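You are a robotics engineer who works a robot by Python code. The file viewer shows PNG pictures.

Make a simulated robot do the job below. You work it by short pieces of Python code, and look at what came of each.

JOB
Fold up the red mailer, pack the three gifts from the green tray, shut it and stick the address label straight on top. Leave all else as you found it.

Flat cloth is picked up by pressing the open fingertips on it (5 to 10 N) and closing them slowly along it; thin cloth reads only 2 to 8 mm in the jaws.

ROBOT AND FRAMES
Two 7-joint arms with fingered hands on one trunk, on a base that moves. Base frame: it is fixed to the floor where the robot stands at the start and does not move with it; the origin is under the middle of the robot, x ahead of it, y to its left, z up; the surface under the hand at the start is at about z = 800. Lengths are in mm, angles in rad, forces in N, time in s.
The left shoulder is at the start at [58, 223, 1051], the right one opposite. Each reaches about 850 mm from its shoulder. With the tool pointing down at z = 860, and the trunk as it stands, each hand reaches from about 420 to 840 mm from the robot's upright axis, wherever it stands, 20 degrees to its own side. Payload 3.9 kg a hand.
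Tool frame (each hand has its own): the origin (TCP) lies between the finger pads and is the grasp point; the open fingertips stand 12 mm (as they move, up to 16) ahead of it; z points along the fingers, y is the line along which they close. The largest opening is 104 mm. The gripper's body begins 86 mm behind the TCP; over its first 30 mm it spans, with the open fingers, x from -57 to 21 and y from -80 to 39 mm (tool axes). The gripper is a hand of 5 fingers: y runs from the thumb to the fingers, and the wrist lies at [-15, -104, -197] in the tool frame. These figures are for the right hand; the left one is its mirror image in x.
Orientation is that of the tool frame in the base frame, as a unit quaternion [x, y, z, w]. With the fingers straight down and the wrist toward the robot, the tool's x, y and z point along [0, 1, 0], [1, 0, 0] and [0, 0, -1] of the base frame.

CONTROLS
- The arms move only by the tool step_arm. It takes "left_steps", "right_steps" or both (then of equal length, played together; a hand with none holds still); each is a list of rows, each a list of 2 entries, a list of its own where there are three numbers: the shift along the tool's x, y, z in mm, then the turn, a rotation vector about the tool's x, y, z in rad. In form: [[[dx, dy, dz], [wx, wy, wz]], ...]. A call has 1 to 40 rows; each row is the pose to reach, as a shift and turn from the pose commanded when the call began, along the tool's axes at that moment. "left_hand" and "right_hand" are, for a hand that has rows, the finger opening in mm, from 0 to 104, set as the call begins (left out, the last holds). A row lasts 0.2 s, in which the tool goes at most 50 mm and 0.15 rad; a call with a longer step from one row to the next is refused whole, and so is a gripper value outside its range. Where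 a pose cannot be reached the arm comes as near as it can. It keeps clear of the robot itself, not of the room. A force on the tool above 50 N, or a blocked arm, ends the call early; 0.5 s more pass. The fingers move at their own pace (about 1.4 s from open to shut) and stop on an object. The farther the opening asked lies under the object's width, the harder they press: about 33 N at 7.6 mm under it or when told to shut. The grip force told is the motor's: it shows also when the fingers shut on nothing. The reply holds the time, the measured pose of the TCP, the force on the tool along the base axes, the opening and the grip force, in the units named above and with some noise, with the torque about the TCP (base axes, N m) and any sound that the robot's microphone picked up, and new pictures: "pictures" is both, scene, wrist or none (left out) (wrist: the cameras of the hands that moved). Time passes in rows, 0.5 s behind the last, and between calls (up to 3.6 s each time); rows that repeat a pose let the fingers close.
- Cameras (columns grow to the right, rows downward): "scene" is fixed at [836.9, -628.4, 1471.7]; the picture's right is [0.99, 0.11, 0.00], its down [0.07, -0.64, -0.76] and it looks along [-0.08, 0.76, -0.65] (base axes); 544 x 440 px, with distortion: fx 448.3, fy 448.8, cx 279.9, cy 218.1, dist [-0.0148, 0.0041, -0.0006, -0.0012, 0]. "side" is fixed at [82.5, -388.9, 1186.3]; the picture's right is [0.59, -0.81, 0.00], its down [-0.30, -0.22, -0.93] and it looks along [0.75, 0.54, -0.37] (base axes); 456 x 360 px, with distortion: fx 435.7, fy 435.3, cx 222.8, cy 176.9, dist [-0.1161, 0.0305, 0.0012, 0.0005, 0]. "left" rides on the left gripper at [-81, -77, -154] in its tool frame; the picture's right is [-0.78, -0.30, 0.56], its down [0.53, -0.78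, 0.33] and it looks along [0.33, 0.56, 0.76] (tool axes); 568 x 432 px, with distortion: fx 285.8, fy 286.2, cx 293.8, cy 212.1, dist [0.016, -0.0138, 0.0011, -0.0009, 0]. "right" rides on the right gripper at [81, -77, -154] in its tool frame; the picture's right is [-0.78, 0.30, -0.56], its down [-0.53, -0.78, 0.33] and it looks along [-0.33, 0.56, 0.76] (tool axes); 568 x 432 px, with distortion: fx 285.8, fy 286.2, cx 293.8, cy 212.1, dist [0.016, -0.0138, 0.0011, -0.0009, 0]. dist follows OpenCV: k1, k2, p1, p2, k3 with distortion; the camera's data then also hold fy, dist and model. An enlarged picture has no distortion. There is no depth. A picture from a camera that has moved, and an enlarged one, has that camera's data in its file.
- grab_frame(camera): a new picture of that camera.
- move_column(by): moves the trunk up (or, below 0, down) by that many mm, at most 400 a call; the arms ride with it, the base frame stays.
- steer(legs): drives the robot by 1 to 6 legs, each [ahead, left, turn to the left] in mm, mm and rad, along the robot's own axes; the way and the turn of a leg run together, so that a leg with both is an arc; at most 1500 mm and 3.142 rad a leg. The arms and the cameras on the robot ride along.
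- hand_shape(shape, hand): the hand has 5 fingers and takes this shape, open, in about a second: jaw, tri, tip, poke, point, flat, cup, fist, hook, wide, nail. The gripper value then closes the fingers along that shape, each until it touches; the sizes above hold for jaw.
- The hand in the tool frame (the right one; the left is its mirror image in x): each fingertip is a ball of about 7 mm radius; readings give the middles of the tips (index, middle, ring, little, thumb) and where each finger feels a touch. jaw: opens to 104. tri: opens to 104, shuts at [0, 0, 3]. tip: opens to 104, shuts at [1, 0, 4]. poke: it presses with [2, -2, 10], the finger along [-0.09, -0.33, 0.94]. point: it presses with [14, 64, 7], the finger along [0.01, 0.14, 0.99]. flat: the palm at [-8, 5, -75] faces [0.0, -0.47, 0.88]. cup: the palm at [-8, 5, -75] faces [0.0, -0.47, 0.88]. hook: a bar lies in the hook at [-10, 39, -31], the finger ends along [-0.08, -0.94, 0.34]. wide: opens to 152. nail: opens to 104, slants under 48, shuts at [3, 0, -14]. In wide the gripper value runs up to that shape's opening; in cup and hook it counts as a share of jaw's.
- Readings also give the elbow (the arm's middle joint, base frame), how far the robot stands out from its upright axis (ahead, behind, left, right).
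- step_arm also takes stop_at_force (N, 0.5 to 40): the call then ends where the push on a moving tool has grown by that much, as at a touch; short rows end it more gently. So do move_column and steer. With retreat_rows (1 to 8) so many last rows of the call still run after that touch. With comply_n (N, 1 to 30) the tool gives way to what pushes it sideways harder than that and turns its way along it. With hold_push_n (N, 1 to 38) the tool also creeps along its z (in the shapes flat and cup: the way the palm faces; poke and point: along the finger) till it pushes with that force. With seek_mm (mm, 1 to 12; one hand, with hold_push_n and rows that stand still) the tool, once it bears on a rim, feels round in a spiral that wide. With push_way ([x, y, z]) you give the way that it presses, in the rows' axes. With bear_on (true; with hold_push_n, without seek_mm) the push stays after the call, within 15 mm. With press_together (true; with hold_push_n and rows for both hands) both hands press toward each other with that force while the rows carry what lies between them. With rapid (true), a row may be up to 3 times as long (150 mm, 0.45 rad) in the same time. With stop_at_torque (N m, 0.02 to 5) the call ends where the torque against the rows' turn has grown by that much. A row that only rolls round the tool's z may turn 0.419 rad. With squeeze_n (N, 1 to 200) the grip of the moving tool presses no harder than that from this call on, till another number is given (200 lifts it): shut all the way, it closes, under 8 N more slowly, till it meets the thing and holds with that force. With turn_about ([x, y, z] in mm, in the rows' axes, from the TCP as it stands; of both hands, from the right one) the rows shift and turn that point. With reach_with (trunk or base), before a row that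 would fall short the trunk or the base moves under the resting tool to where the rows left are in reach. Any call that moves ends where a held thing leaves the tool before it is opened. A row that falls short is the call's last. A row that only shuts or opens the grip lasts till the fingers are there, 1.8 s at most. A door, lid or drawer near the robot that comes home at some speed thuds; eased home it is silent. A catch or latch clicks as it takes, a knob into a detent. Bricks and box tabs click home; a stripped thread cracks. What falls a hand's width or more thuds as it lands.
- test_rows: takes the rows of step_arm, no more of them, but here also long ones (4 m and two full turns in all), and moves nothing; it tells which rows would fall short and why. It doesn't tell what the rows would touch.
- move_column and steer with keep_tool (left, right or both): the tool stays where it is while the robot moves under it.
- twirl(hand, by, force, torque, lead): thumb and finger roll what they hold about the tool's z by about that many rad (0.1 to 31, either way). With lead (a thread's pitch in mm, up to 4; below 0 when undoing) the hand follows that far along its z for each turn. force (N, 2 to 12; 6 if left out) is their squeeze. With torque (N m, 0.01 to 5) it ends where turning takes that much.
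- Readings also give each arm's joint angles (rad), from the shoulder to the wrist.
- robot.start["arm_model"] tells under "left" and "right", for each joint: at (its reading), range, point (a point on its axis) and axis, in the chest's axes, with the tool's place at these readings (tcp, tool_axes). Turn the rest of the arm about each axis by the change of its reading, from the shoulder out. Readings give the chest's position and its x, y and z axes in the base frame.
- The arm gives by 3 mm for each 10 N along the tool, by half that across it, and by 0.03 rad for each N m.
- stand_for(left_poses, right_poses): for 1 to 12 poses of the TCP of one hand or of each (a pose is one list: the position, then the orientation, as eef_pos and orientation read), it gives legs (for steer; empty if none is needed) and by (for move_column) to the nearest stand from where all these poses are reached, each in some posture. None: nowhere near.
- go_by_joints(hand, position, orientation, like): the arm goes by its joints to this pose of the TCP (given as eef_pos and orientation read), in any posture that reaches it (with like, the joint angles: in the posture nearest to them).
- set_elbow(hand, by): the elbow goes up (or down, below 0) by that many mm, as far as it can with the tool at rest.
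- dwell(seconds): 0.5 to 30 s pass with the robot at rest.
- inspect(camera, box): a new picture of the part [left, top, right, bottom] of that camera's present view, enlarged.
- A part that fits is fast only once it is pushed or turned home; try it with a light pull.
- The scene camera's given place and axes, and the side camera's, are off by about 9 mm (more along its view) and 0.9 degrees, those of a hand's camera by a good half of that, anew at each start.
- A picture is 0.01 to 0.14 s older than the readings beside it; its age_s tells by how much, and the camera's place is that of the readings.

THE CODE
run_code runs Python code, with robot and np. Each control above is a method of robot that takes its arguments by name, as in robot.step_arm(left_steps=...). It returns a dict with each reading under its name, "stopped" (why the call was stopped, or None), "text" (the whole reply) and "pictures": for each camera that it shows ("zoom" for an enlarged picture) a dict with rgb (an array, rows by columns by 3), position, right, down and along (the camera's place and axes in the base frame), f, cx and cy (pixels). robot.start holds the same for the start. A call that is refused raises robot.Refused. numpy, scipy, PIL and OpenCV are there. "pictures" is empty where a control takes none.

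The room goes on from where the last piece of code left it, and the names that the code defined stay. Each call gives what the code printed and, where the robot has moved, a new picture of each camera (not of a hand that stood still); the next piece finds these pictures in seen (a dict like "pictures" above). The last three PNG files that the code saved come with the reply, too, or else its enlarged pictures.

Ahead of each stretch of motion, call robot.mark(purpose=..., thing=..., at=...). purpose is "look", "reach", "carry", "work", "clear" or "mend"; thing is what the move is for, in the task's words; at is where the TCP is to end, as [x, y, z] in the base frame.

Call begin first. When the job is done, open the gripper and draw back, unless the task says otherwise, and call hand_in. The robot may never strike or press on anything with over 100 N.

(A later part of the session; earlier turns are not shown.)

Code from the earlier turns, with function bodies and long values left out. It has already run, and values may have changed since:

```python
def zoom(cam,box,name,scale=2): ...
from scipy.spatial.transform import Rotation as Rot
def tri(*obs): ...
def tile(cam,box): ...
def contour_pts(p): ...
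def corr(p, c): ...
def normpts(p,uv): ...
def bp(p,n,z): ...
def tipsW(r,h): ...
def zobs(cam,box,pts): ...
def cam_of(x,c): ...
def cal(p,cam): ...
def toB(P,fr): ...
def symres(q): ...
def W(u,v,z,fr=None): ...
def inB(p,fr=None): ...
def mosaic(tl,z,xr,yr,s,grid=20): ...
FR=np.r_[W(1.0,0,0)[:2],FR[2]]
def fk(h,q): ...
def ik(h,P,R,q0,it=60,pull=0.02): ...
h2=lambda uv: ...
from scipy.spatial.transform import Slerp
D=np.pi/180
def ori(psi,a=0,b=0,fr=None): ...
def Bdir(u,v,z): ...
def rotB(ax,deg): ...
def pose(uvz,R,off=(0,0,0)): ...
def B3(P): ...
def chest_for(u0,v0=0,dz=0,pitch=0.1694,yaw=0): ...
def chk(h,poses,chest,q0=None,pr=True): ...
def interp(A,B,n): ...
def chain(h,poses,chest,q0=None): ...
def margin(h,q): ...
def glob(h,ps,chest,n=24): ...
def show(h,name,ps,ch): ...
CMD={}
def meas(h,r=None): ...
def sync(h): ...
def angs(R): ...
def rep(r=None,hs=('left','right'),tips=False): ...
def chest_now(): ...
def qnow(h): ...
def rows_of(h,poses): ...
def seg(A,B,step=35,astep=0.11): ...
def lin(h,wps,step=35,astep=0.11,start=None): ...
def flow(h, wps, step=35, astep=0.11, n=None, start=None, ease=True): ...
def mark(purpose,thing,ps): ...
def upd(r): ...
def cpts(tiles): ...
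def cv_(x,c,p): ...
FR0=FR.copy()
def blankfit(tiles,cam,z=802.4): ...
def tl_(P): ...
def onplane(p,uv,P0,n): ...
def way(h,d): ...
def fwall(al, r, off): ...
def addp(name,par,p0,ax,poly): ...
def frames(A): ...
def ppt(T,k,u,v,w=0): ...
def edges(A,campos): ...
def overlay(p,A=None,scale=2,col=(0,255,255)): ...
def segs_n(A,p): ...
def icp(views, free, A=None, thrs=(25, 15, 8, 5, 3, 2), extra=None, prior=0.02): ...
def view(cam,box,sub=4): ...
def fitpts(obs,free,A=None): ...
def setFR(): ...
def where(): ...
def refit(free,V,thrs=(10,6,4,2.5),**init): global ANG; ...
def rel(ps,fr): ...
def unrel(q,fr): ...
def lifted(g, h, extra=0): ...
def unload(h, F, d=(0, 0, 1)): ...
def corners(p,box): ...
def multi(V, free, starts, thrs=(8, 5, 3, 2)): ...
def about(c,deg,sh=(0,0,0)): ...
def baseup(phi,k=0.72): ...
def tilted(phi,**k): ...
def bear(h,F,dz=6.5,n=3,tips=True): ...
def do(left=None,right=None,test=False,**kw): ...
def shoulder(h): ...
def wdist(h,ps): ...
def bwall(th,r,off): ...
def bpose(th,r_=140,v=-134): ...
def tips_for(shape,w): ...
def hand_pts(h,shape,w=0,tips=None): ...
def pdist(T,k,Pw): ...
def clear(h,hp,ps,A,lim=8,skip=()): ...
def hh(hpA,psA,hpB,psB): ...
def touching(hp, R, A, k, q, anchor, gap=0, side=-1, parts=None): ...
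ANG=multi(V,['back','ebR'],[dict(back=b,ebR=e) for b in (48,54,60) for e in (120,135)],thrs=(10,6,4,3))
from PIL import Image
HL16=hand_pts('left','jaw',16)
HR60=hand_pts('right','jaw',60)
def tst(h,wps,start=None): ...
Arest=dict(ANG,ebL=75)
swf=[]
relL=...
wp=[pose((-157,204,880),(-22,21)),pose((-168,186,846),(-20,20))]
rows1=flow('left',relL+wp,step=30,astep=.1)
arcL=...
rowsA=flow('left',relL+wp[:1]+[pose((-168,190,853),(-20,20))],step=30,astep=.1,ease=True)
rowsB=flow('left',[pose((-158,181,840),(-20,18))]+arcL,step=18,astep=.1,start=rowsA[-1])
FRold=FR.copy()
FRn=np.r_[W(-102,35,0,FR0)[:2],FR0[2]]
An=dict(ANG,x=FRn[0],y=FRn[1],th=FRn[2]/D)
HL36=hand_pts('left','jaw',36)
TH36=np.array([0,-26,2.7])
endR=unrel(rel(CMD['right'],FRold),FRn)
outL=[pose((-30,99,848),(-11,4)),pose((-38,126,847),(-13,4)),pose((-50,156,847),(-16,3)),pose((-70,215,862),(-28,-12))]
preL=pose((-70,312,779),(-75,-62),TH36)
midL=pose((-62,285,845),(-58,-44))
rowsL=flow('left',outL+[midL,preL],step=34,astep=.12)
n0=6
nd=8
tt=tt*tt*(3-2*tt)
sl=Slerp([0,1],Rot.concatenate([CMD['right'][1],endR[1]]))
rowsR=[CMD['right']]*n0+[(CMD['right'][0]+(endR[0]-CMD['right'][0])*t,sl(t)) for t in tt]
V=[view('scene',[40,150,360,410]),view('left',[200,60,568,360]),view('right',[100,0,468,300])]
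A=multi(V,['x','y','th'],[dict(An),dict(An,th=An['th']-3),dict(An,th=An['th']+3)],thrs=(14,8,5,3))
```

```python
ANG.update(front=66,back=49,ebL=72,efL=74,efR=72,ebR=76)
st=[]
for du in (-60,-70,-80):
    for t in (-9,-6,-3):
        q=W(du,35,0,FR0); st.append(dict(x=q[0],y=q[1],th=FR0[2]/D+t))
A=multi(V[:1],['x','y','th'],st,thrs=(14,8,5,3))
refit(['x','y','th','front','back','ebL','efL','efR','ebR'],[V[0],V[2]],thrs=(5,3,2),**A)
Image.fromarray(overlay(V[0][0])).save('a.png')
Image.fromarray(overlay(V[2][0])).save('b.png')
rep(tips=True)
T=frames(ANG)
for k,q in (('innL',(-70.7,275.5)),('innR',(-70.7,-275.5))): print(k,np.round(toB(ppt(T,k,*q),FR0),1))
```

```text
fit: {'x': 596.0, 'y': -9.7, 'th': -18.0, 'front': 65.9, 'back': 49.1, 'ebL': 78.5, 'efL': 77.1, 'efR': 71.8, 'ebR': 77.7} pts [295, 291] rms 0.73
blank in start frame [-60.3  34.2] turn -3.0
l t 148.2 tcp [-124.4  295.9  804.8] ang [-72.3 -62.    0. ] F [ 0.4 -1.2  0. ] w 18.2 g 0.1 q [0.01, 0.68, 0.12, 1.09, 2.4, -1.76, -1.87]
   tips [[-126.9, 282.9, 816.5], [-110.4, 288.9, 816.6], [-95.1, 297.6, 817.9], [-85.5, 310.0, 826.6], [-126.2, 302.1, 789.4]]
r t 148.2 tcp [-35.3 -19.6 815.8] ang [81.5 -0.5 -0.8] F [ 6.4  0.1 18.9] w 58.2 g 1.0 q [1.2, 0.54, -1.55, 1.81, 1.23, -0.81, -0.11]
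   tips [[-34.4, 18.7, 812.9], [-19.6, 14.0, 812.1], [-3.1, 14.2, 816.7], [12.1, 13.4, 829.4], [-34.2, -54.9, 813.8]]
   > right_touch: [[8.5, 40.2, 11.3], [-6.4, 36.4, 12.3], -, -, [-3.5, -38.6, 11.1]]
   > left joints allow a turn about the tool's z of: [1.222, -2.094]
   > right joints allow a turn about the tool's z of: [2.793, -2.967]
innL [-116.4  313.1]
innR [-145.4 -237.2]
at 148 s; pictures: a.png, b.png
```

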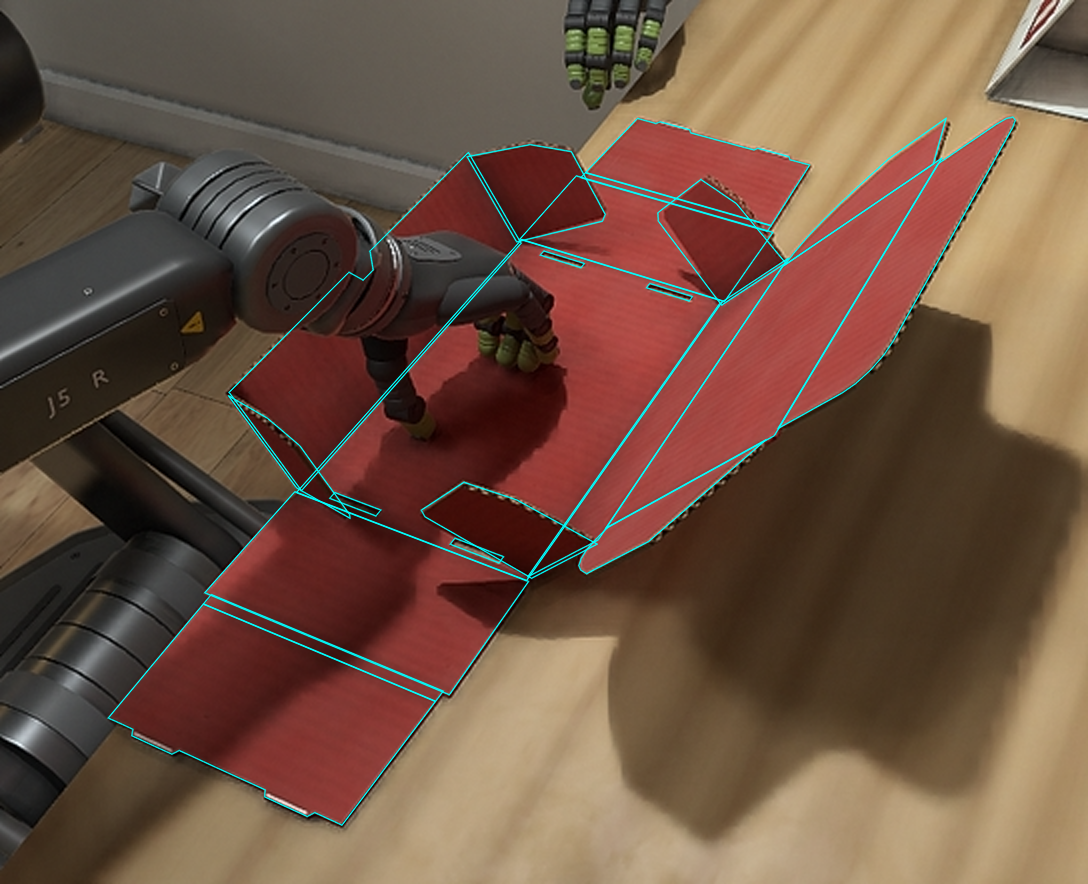

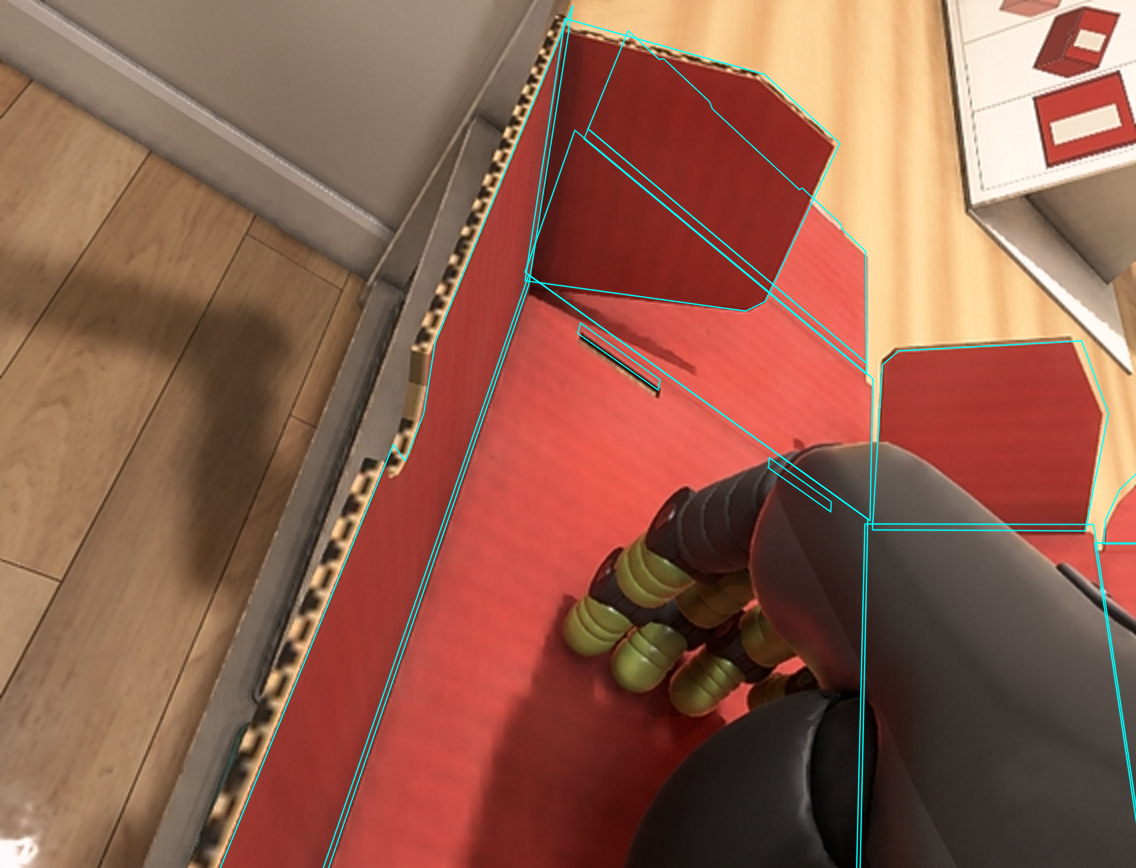

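```python
ANG.update(ebL=73,efL=74); FRold=FR.copy()
P,R=CMD['right']; print(np.round(B3(P),1),angs(R))
w1=(P+Bdir(-4,2,15),R)
w2=pose((-66,-4,820),(85,0))
FR[:]=FRn; w3=pose((-70,-2,820),(86.5,0)); FR[:]=FRold
rows=flow('right',[w1,w2,w3],step=14,astep=.1)
for q in rows: print(np.round(B3(q[0]),1),angs(q[1]),wdist('right',q))
mark('mend','slide the mailer over the table edge',rows[-1])
r=do(right=rows); rep(hs=['right'],tips=True); 
V=[view('scene',[40,150,360,410]),view('right',[100,0,468,300])]
A=multi(V[:1],['x','y','th'],[dict(x=An['x'],y=An['y'],th=An['th']+t) for t in (-4,-2,0,2,4)],thrs=(14,8,5,3))
refit(['x','y','th','front','back'],V,thrs=(5,3,2),**A)
Image.fromarray(overlay(V[0][0])).save('a.png')
T=frames(ANG)
for k,q in (('innL',(-70.7,275.5)),('innR',(-70.7,-275.5))): print(k,np.round(toB(ppt(T,k,*q),FR0),1))
```

```text
[-40.8 -20.5 804.2] [81.5  0.   0. ]
[-41.3 -20.3 810. ] [81.5  0.   0. ] 424
[-45.9 -17.7 819.4] [81.8  0.   0. ] 418
[-54.6  -9.8 819.8] [83.4  0.   0. ] 416
[-64.7  -4.1 820. ] [84.8  0.   0. ] 412
[-76.5  -4.  820. ] [86.1  0.   0. ] 404
[-88.2  -4.4 820. ] [87.3  0.   0. ] 396
[-99.9  -5.4 820. ] [88.4  0.   0. ] 388
[-108.    -6.5  820. ] [89.2  0.   0. ] 382
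[-111.5   -7.1  820. ] [89.5  0.   0. ] 380
r t 151.1 tcp [-112.   -10.1  822.1] ang [89.2 -0.  -0.2] F [-0.7 -1.4  0. ] w 61.0 g 0.0 q [1.18, 0.54, -1.6, 2.0, 1.15, -0.86, -0.03]
   > right joints allow a turn about the tool's z of: [1.571, -3.142]
r t 151.1 tcp [-112.   -10.1  822.1] ang [89.2 -0.  -0.2] F [-0.7 -1.4  0. ] w 61.0 g 0.0 q [1.18, 0.54, -1.6, 2.0, 1.15, -0.86, -0.03]
   tips [[-117.8, 28.4, 818.3], [-100.6, 27.0, 817.7], [-84.6, 27.7, 822.4], [-69.3, 29.1, 834.9], [-111.9, -48.2, 819.2]]
   > right joints allow a turn about the tool's z of: [1.571, -3.142]
fit: {'x': 556.3, 'y': 1.4, 'th': -14.7, 'front': 64.9, 'back': 49.4} pts [268, 235] rms 0.72
blank in start frame [-101.5   34.8] turn 0.3
innL [-173.6  309.9]
innR [-170.9 -241.1]
at 151 s; pictures: scene, right, side, a.png
```

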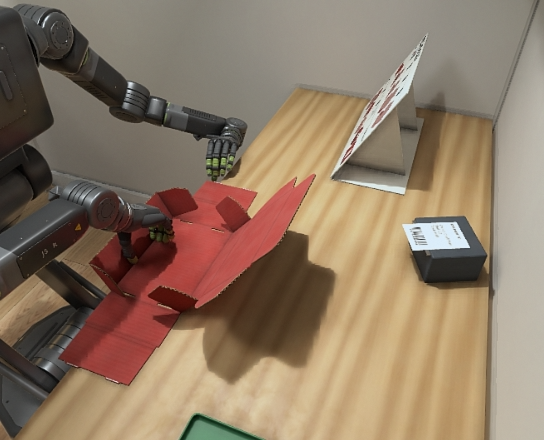

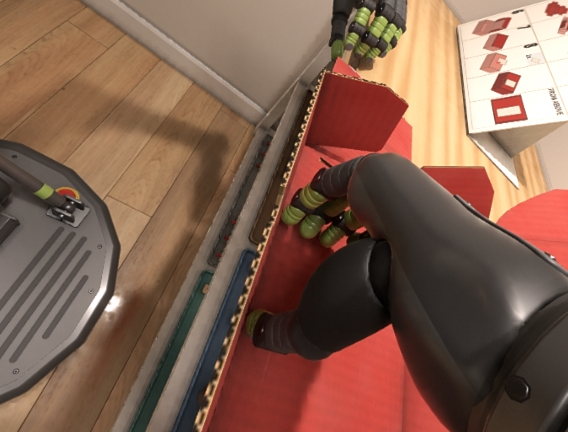

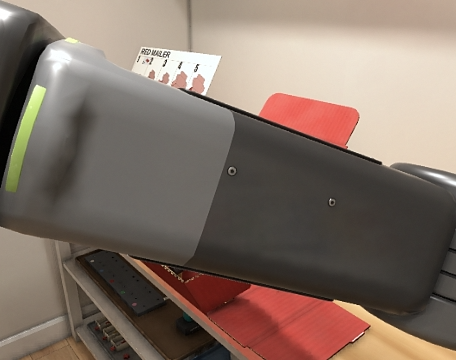

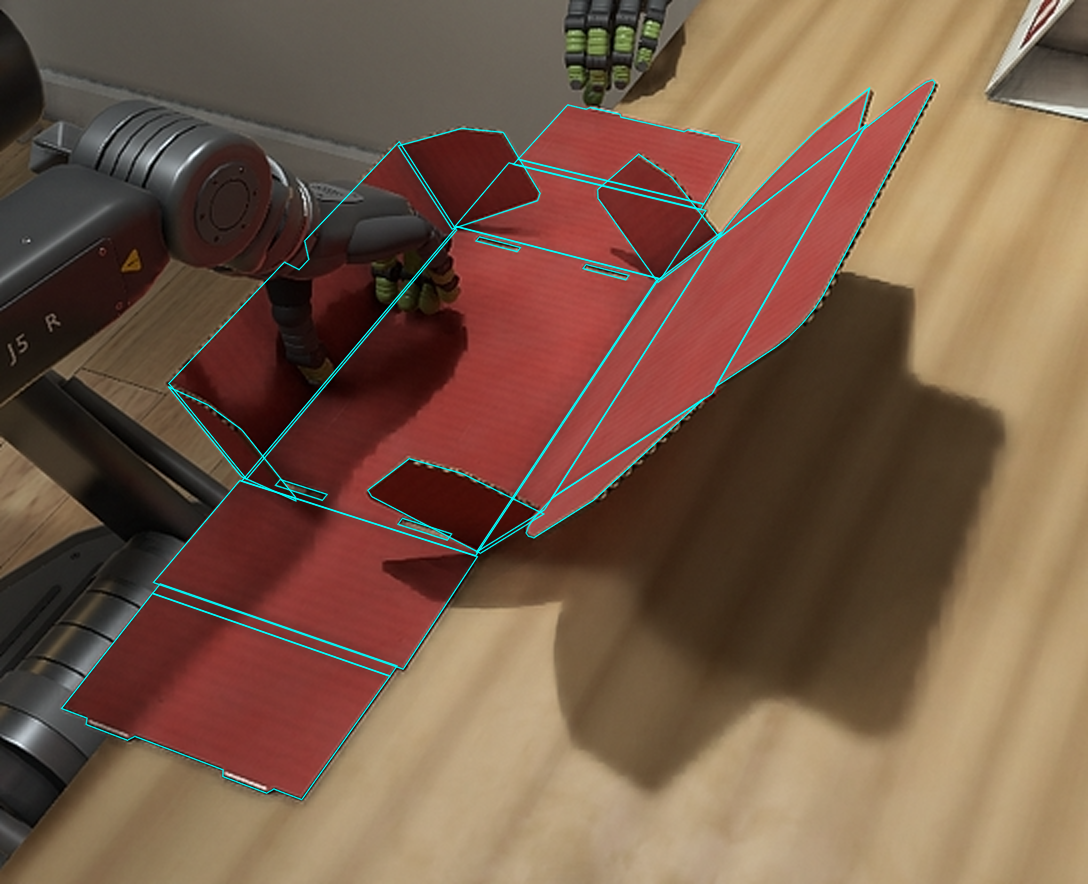

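```python
sync('right')
H0=np.array([120.7,801.3])
def side(th,rho,off):
    t=th*D; return H0+rho*np.array([np.cos(t),np.sin(t)])+off*np.array([np.sin(t),-np.cos(t)])
under=pose((-55,255,777),(-75,-62),TH36)
inL=flow('left',[pose((-61,285,777),(-75,-62),TH36),under],n=7)
bearR=pose((12,-10,817),(84,0))
inR=flow('right',[pose((-30,-9,823),(85,0)),bearR],n=7)
for q in inL: print(np.round(B3(q[0]+q[1].apply(TH36)),0),clear('left',HL36,q,ANG,lim=12))
lift=[]
for th,u,psi,a in [(8,-55,-75,-62),(20,-52,-77,-60),(35,-44,-80,-54),(50,-36,-83,-46),(63,-30,-85,-38),(76,-26,-86,-30)]:
    A=dict(ANG,outL=th,ebL=max(73,73+(th-40)*.35),efL=max(74,74+(th-40)*.35))
    q=touching(HL36,ori(psi,a),A,'innL',(u,120.7+133),TH36,parts=['thumb']); lift.append(q)
    print(th,np.round(B3(q[0]+q[1].apply(TH36)),0),clear('left',HL36,q,A,lim=12),hh(HL36,q,HR60,bearR))
do(left=inL+flow('left',lift,start=under,step=20),right=inR,test=True)
```

```text
[-67. 307. 778.] []
[-64. 297. 777.] []
[-61. 287. 777.] ['innL-middle 12(-44,265,in)']
[-59. 276. 777.] ['innL-middle 12(-41,254,in)', 'table-palm 12']
[-57. 266. 777.] ['innL-thumb 6(-65,285,out)', 'table-palm 12']
[-56. 258. 777.] ['innL-thumb 3(-66,283,out)', 'table-palm 6']
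[-55. 255. 777.] ['innL-thumb 1(-65,280,out)', 'table-palm 6']
8 [-55. 255. 801.] ['innL-thumb 0(-65,280,out)'] middle-index 194
20 [-52. 251. 833.] ['innL-thumb 0(-59,276,out)'] middle-index 189
35 [-44. 236. 869.] ['innL-thumb 0(-50,277,out)'] middle-index 174
50 [-36. 213. 897.] ['innL-thumb 0(-36,253,out)'] middle-index 149
63 [-30. 190. 915.] ['innL-thumb 0(-29,253,out)'] middle-index 124
76 [-26. 162. 928.] ['innL-thumb -0(-25,253,out)'] middle-index 98
19 rows: every row is in reach
left fingertips at the last pose, as now bent (base frame): [[559.0, 129.0, 948.0], [575.0, 125.0, 948.0], [592.0, 124.0, 952.0], [607.0, 125.0, 964.0], [570.0, 155.0, 934.0]]
right fingertips at the last pose, as now bent (base frame): [[573.0, 28.0, 811.0], [589.0, 21.0, 811.0], [604.0, 17.0, 815.0], [619.0, 13.0, 826.0], [552.0, -45.0, 812.0]]
at 151 s; pictures: scene, side
```

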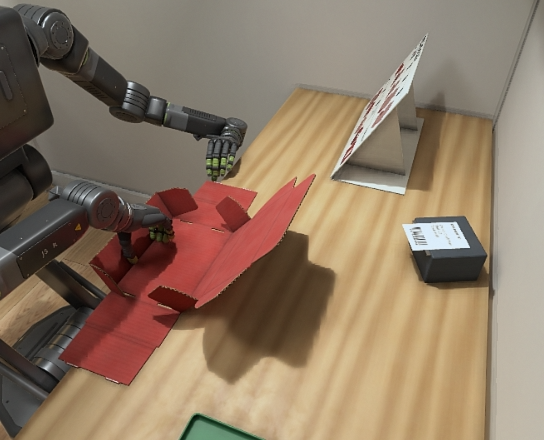

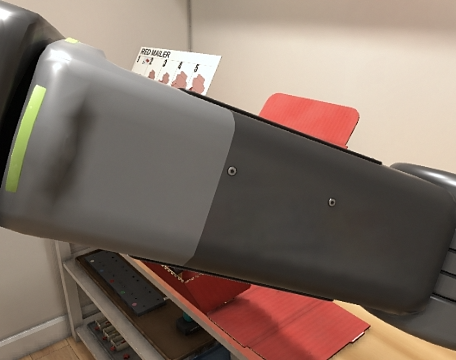

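```python
under=pose((-55,257,777),(-68,-61),TH36)
inL=flow('left',[pose((-62,285,777),(-70,-61.5),TH36),under],n=7)
for q in inL[-3:]: print(np.round(B3(q[0]+q[1].apply(TH36)),0),clear('left',HL36,q,ANG,lim=16))
mark('reach','left side flap of the mailer',under)
r=do(left=inL,right=inR,left_hand=36)
mark('work','hold the mailer base down',bearR)
r=bear('right',18,dz=6); rep(hs=['left'],tips=True)
pz=zoom('left',[200,170,400,340],'b.png')
```

```text
[-57. 267. 777.] ['innL-thumb 7(-68,286,out)', 'table-middle 14']
[-56. 260. 777.] ['innL-thumb 2(-69,283,out)', 'table-middle 14']
[-55. 257. 777.] ['innL-thumb 1(-68,280,out)', 'table-middle 14']
l t 153.6 tcp [-50.9 246.7 801.2] ang [-68.7 -61.    0.2] F [ 0.   0.6 -0.6] w 37.2 g 0.0 q [-0.12, 0.6, 0.14, 1.35, 2.38, -1.48, -1.85]
r t 153.6 tcp [ 11.7  -7.6 815.5] ang [84.3 -0.1  0. ] F [0.6 0.2 1.5] w 61.7 g 0.0 q [1.23, 0.49, -1.56, 1.71, 1.4, -0.82, -0.32]
   > right_touch: [-, [-9.5, 36.9, 12.6], -, -, -]
   > left joints allow a turn about the tool's z of: [1.571, -2.094]
   > right joints allow a turn about the tool's z of: [2.967, -2.793]
r t 155.4 tcp [ 12.3  -7.5 814.6] ang [84.3 -0.1  0. ] F [-0.9 -1.7 19.1] w 61.8 g 0.0 q [1.23, 0.48, -1.56, 1.7, 1.4, -0.82, -0.32]
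   tips [[9.8, 29.3, 810.8], [26.6, 29.0, 811.2], [42.8, 27.9, 814.9], [58.2, 27.9, 827.3], [7.5, -46.5, 811.7]]
   > left_mean force: [0.13, 0.25, -0.12]
   > right_mean force: [-0.95, -0.88, 18.79]
   > right_still pressing with: 18
   > right_touch: [[8.8, 40.1, 12.6], [-8.8, 35.9, 12.2], -, -, [4.1, -44.3, 12.1]]
   > right joints allow a turn about the tool's z of: [2.967, -2.793]
l t 155.4 tcp [-52.8 245.9 802.2] ang [-68.7 -61.    0.2] F [ 0.3 -1.  -0.4] w 37.2 g 0.1 q [-0.12, 0.6, 0.14, 1.35, 2.38, -1.48, -1.85]
   tips [[-52.9, 228.7, 822.6], [-36.7, 235.8, 821.6], [-22.6, 245.0, 824.2], [-13.2, 259.6, 831.8], [-57.3, 255.5, 778.1]]
   > left_mean force: [0.13, 0.25, -0.12]
   > right_mean force: [-0.95, -0.88, 18.79]
   > right_still pressing with: 18
   > right_touch: [[8.8, 40.1, 12.6], [-8.8, 35.9, 12.2], -, -, [4.1, -44.3, 12.1]]
   > right joints allow a turn about the tool's z of: [2.967, -2.793]
at 155 s; pictures: scene, right, left, side, b.png
```

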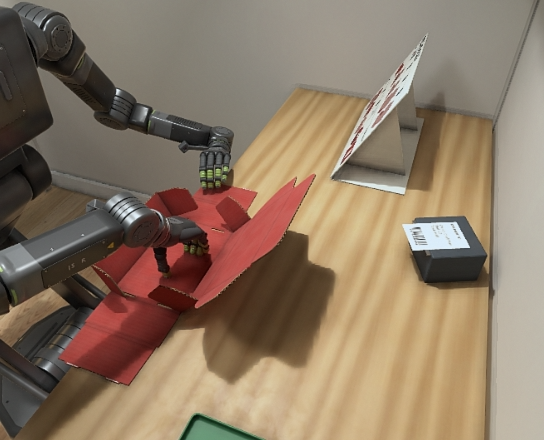

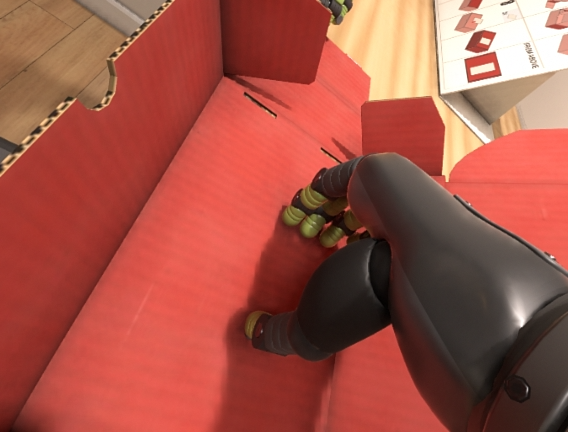

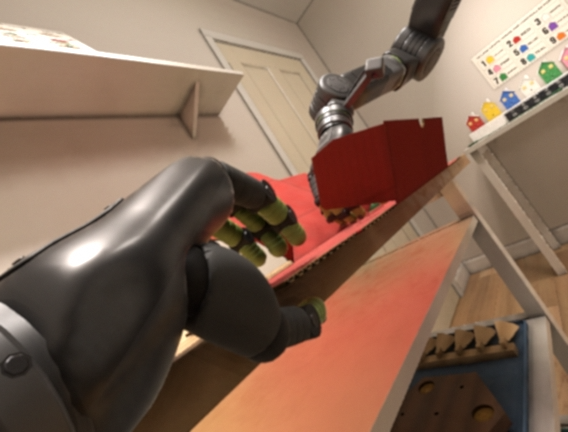

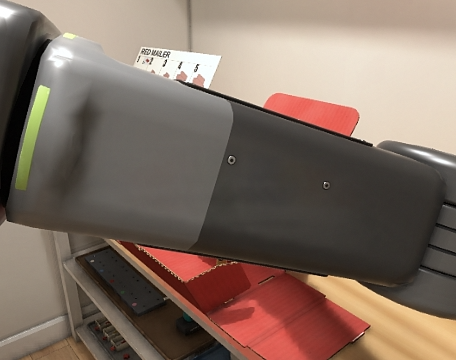

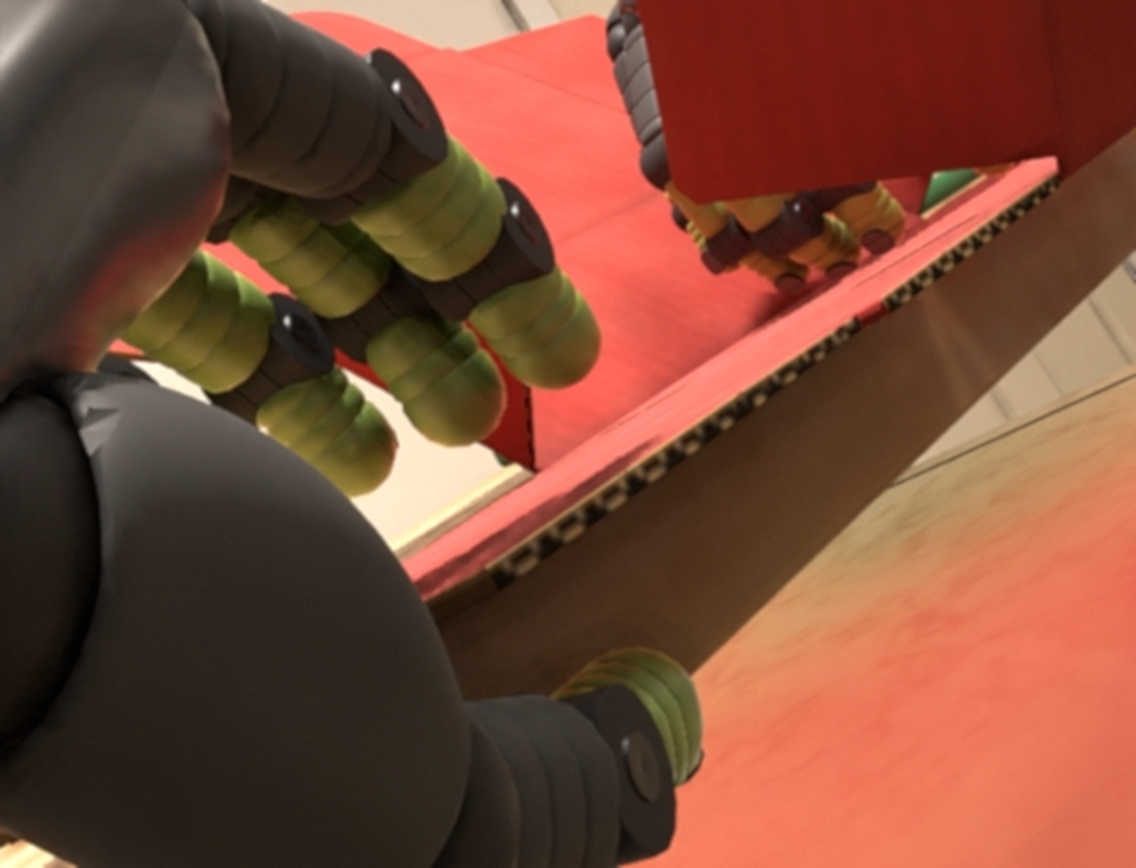

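```python
lift=[]
for th,u,psi,a in [(8,-55,-70,-61),(20,-50,-74,-59),(35,-42,-79,-54),(50,-34,-83,-46),(63,-28,-85,-38),(76,-24,-86,-31)]:
    A=dict(ANG,outL=th,ebL=max(73,73+(th-40)*.35),efL=max(74,74+(th-40)*.35))
    q=touching(HL36,ori(psi,a),A,'innL',(u,120.7+131),TH36,parts=['thumb']); lift.append(q)
rows=flow('left',lift,step=19,astep=.1)
mark('work','left side flap of the mailer',rows[-1])
r=do(left=rows); rep(hs=['left'],tips=True)
V=[view('scene',[40,130,360,390]),view('right',[160,0,460,220])]
A=multi(V,['outL','ebL','efL'],[dict(outL=t,ebL=86,efL=86) for t in (68,76)])
refit(['x','y','th','front','back','outL','strL','ebL','efL'],V,thrs=(5,3,2),**A)
Image.fromarray(overlay(V[0][0])).save('a.png'); Image.fromarray(overlay(V[1][0])).save('b.png')
```

```text
l t 159.3 tcp [-22.  138.  942.3] ang [-86.1 -31.1   0.1] F [0.6 0.1 0.3] w 37.1 g 0.0 q [0.35, 0.89, -0.25, 1.92, 2.0, -1.24, -1.07]
   > left_touch: [-, -, -, -, [-1.6, -19.6, 5.7]]
   > right_still pressing with: 18
   > right_touch: [[8.9, 40.6, 11.5], [-8.8, 35.5, 12.3], -, -, [4.1, -40.8, 11.1]]
   > left joints allow a turn about the tool's z of: [2.443, -3.316]
l t 159.3 tcp [-22.  138.  942.3] ang [-86.1 -31.1   0.1] F [0.6 0.1 0.3] w 37.1 g 0.0 q [0.35, 0.89, -0.25, 1.92, 2.0, -1.24, -1.07]
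   tips [[-26.6, 113.6, 952.0], [-9.1, 115.9, 951.5], [7.2, 118.7, 955.4], [20.9, 124.6, 967.1], [-23.4, 158.7, 926.2]]
   > left_touch: [-, -, -, -, [-1.6, -19.6, 5.7]]
   > right_still pressing with: 18
   > right_touch: [[8.9, 40.6, 11.5], [-8.8, 35.5, 12.3], -, -, [4.1, -40.8, 11.1]]
   > left joints allow a turn about the tool's z of: [2.443, -3.316]
fit: {'x': 555.2, 'y': 1.4, 'th': -14.6, 'front': 66.1, 'back': 49.2, 'outL': 78.6, 'strL': -6.4, 'ebL': 80.9, 'efL': 82.4} pts [211, 450] rms 0.83
blank in start frame [-102.6   34.5] turn 0.4
at 159 s; pictures: scene, right, left, side, a.png, b.png
```

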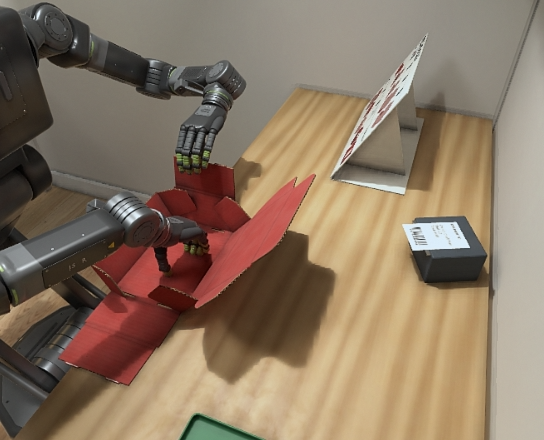

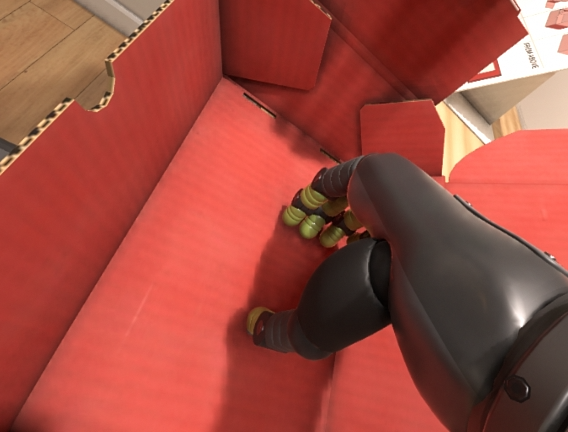

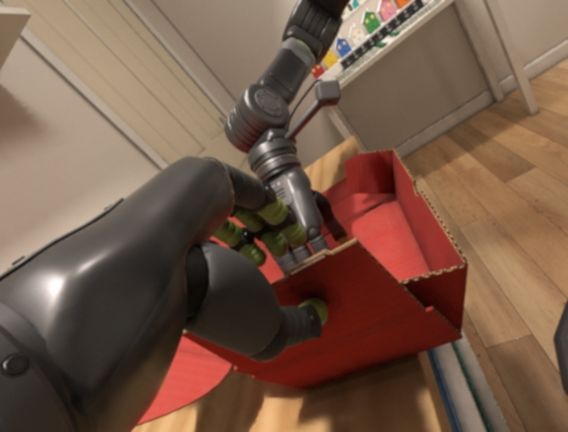

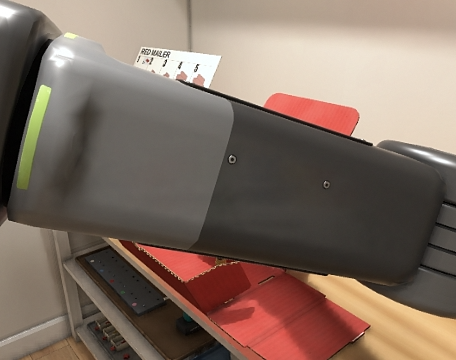

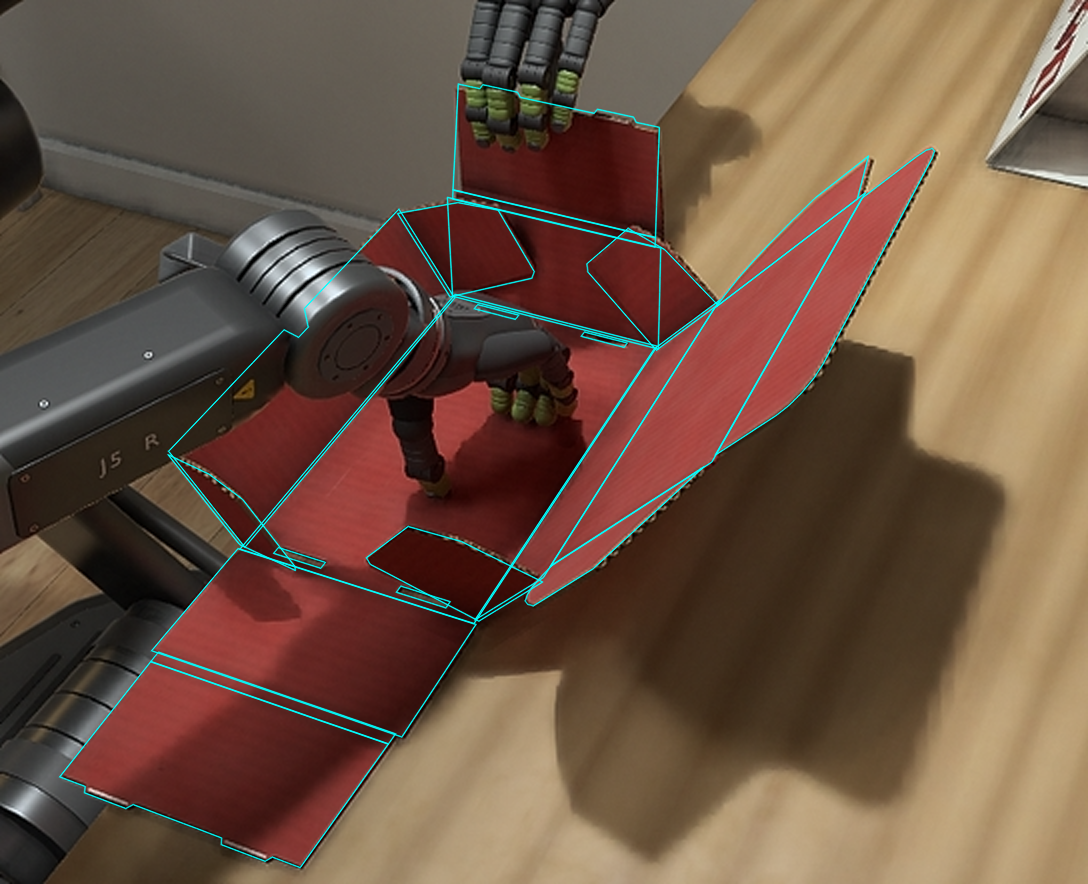

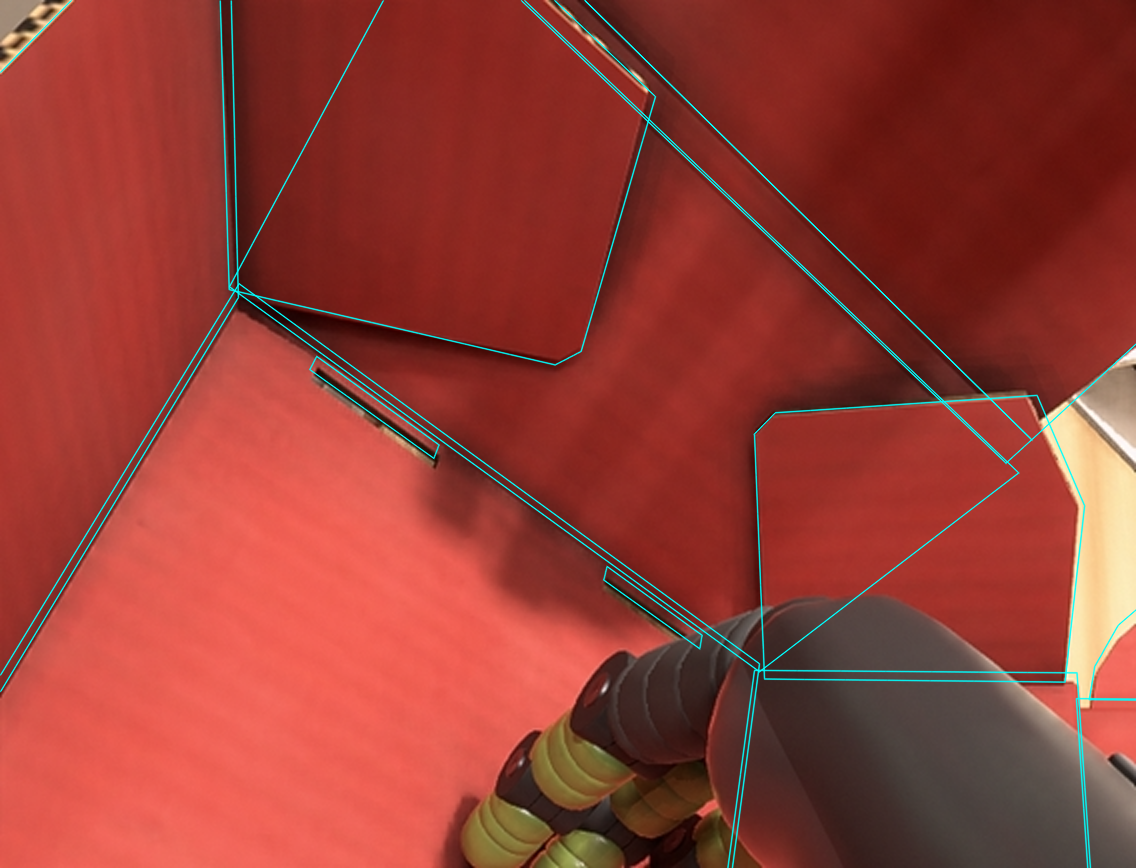

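```python
ANG.update(outL=76,strL=0,ebL=73,efL=74,front=66)
A40=dict(ANG,outL=40)
HL58=hand_pts('left','jaw',58); ML58=np.array([2.5,36,4.]); TH58=np.array([0,-37,2.7])
UC=-10
waitL=pose((UC,252,880),(-90,-50),ML58)
wl=[lift[4],lift[3],pose((-28,238,872),(-86,-48),TH58-[0,0,0]),pose((-20,262,928),(-88,-48),ML58),pose((-14,272,900),(-90,-49),ML58),waitL]
wl[0]=pose((-24,196,912),(-86,-37),TH58); wl[1]=pose((-24,222,892),(-86,-43),TH58); wl[2]=pose((-23,252,872),(-87,-46),TH58)
rowsL=flow('left',wl,step=24,astep=.1)
GW=np.array([-2.5,86,-13.])
overR=pose((20,-96,925),(-20,2))
P,R=CMD['right']
n0=4
rowsR=[CMD['right']]*n0+flow('right',[(P+[0,0,30],R),pose((10,-25,880),(62,0)),pose((12,-60,922),(25,1)),overR],step=36,astep=.14)
for i in range(max(len(rowsL),len(rowsR))):
    q=rowsL[min(i,len(rowsL)-1)]; g=rowsR[min(i,len(rowsR)-1)]
    print(i,np.round(B3(q[0]+q[1].apply(ML58)),0),np.round(B3(q[0]+q[1].apply(TH58)),0),clear('left',HL58,q,A40,lim=8),'|',clear('right',HR60,g,A40,lim=10),hh(HL58,q,HR60,g),wdist('right',g))
do(left=rowsL,right=rowsR,test=True)
```

```text
0 [-17. 120. 957.] [-24. 181. 918.] [] | ['base-middle -8(28,28,in)', 'table-middle -6'] middle-index 106 451
1 [-17. 141. 954.] [-24. 199. 910.] [] | ['base-middle -8(28,28,in)', 'table-middle -6'] middle-index 122 451
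2 [-18. 160. 945.] [-24. 216. 897.] ['innL-thumb 3(-24,255,in)'] | ['base-middle -8(28,28,in)', 'table-middle -6'] middle-index 135 451
3 [-18. 179. 934.] [-24. 232. 884.] ['innL-thumb -6(-26,276,out)'] | ['base-middle -8(28,28,in)', 'table-middle -6'] middle-index 149 451
4 [-18. 197. 924.] [-23. 249. 872.] [] | ['base-middle 9(28,28,in)'] middle-index 161 445
5 [-18. 218. 925.] [-23. 269. 872.] [] | [] middle-index 178 428
6 [-19. 240. 926.] [-24. 290. 874.] [] | [] middle-index 204 408
7 [-20. 261. 928.] [-24. 311. 875.] [] | [] middle-index 234 390
8 [-16. 270. 911.] [-19. 320. 857.] [] | [] middle-index 252 375
9 [-12. 269. 892.] [-15. 317. 837.] [] | [] middle-index 262 363
10 [-11. 257. 883.] [-13. 306. 828.] [] | [] middle-index 263 352
11 [-10. 252. 880.] [-12. 300. 825.] [] | [] middle-index 269 344
12 [-10. 252. 880.] [-12. 300. 825.] [] | [] middle-index 281 338
13 [-10. 252. 880.] [-12. 300. 825.] [] | [] ring-index 292 335
14 [-10. 252. 880.] [-12. 300. 825.] [] | [] index-cam 303 335
15 [-10. 252. 880.] [-12. 300. 825.] [] | [] index-cam 298 336
16 [-10. 252. 880.] [-12. 300. 825.] [] | [] index-cam 293 340
17 [-10. 252. 880.] [-12. 300. 825.] [] | [] index-cam 290 345
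18 [-10. 252. 880.] [-12. 300. 825.] [] | [] index-cam 289 350
19 [-10. 252. 880.] [-12. 300. 825.] [] | [] index-cam 289 352
20 rows: every row is in reach
left fingertips at the last pose, as now bent (base frame): [[602.0, 255.0, 872.0], [618.0, 251.0, 872.0], [636.0, 249.0, 875.0], [651.0, 253.0, 884.0], [616.0, 286.0, 834.0]]
right fingertips at the last pose, as now bent (base frame): [[583.0, -114.0, 919.0], [573.0, -127.0, 919.0], [566.0, -141.0, 923.0], [560.0, -155.0, 935.0], [519.0, -77.0, 923.0]]
at 159 s; pictures: scene, side
```

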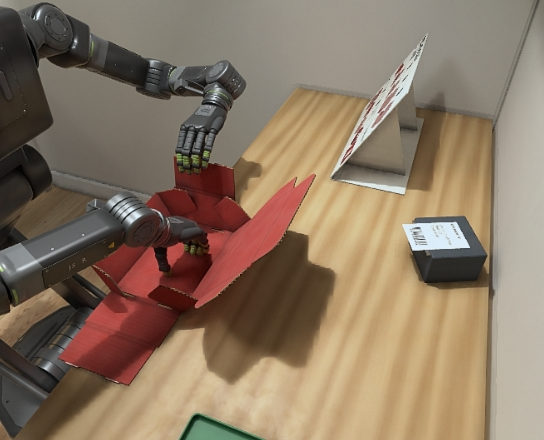

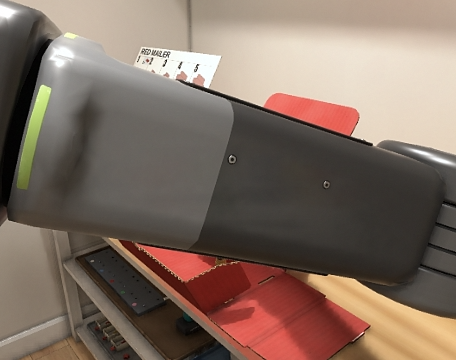

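```python
wl2=wl[:4]+[pose((-13,274,897),(-90,-49),ML58)]
rowsL=flow('left',wl2,step=24,astep=.1)
rowsR=[CMD['right']]*n0+flow('right',[(P+[0,0,30],R),pose((10,-25,880),(62,0)),pose((12,-60,922),(25,1)),overR],step=36,astep=.148)
mark('reach','right back ear and front wall, to hold the walls upright',overR)
r=do(left=rowsL,right=rowsR,left_hand=58); sync('right')
r=upd(robot.hand_shape(shape='wide',hand='right')); rep(tips=True); print(r['right_fingertips'])
V=[view('scene',[40,130,360,390]),view('right',[100,60,468,360]),view('left',[200,60,568,360])]
A=multi(V,['outL'],[dict(outL=t) for t in (30,36,42,48)])
refit(['x','y','th','front','back','outL','ebL','efL','ebR','efR'],V,thrs=(5,3,2),**A)
Image.fromarray(overlay(V[0][0])).save('a.png'); Image.fromarray(overlay(V[1][0])).save('b.png'); Image.fromarray(overlay(V[2][0])).save('c.png')
```

```text
l t 164.5 tcp [-15.5 297.9 873.4] ang [-90.3 -48.9   0.2] F [0.1 0.2 0. ] w 58.1 g 0.0 q [0.32, 0.84, -0.11, 1.16, 2.32, -1.79, -1.66]
r t 164.5 tcp [ 19.9 -96.5 925.5] ang [-19.7   2.3   0.2] F [0.  0.2 0.1] w 60.2 g 0.1 q [1.4, 0.45, -1.49, 2.1, 0.81, -1.87, 1.86]
   > left joints allow a turn about the tool's z of: [1.222, -1.745]
   > right joints allow a turn about the tool's z of: [1.222, -4.538]
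l t 165.4 tcp [-15.6 298.  873.4] ang [-90.3 -48.9   0.2] F [0.3 0.6 0.7] w 58.1 g 0.1 q [0.32, 0.84, -0.11, 1.16, 2.32, -1.79, -1.66]
   tips [[-22.0, 271.3, 897.3], [-5.7, 271.3, 897.9], [12.0, 274.8, 899.8], [27.9, 282.1, 910.0], [-15.7, 320.0, 843.5]]
r t 165.4 tcp [ 20.  -96.6 925.6] ang [-19.7   2.3   0.2] F [-0.3  0.3  0.5] w 150.7 g 0.0 q [1.4, 0.45, -1.49, 2.1, 0.81, -1.87, 1.86]
   tips [[98.9, -119.0, 935.6], [92.5, -134.3, 934.0], [86.7, -148.2, 936.3], [74.6, -163.5, 956.0], [-57.8, -70.1, 942.8]]
[[5.6, 81.4, -13.2], [-11.0, 80.6, -11.6], [-26.0, 79.7, -13.9], [-44.5, 72.7, -33.4], [-1.3, -82.8, -14.0]]
fit: {'x': 556.0, 'y': 2.7, 'th': -14.8, 'front': 64.5, 'back': 49.3, 'outL': 34.2, 'ebL': 75.0, 'efL': 76.2, 'ebR': 78.0, 'efR': 67.8} pts [271, 183, 18] rms 0.75
blank in start frame [-102.2   35.9] turn 0.2
at 165 s; pictures: scene, right, left, side, a.png, b.png, c.png
```

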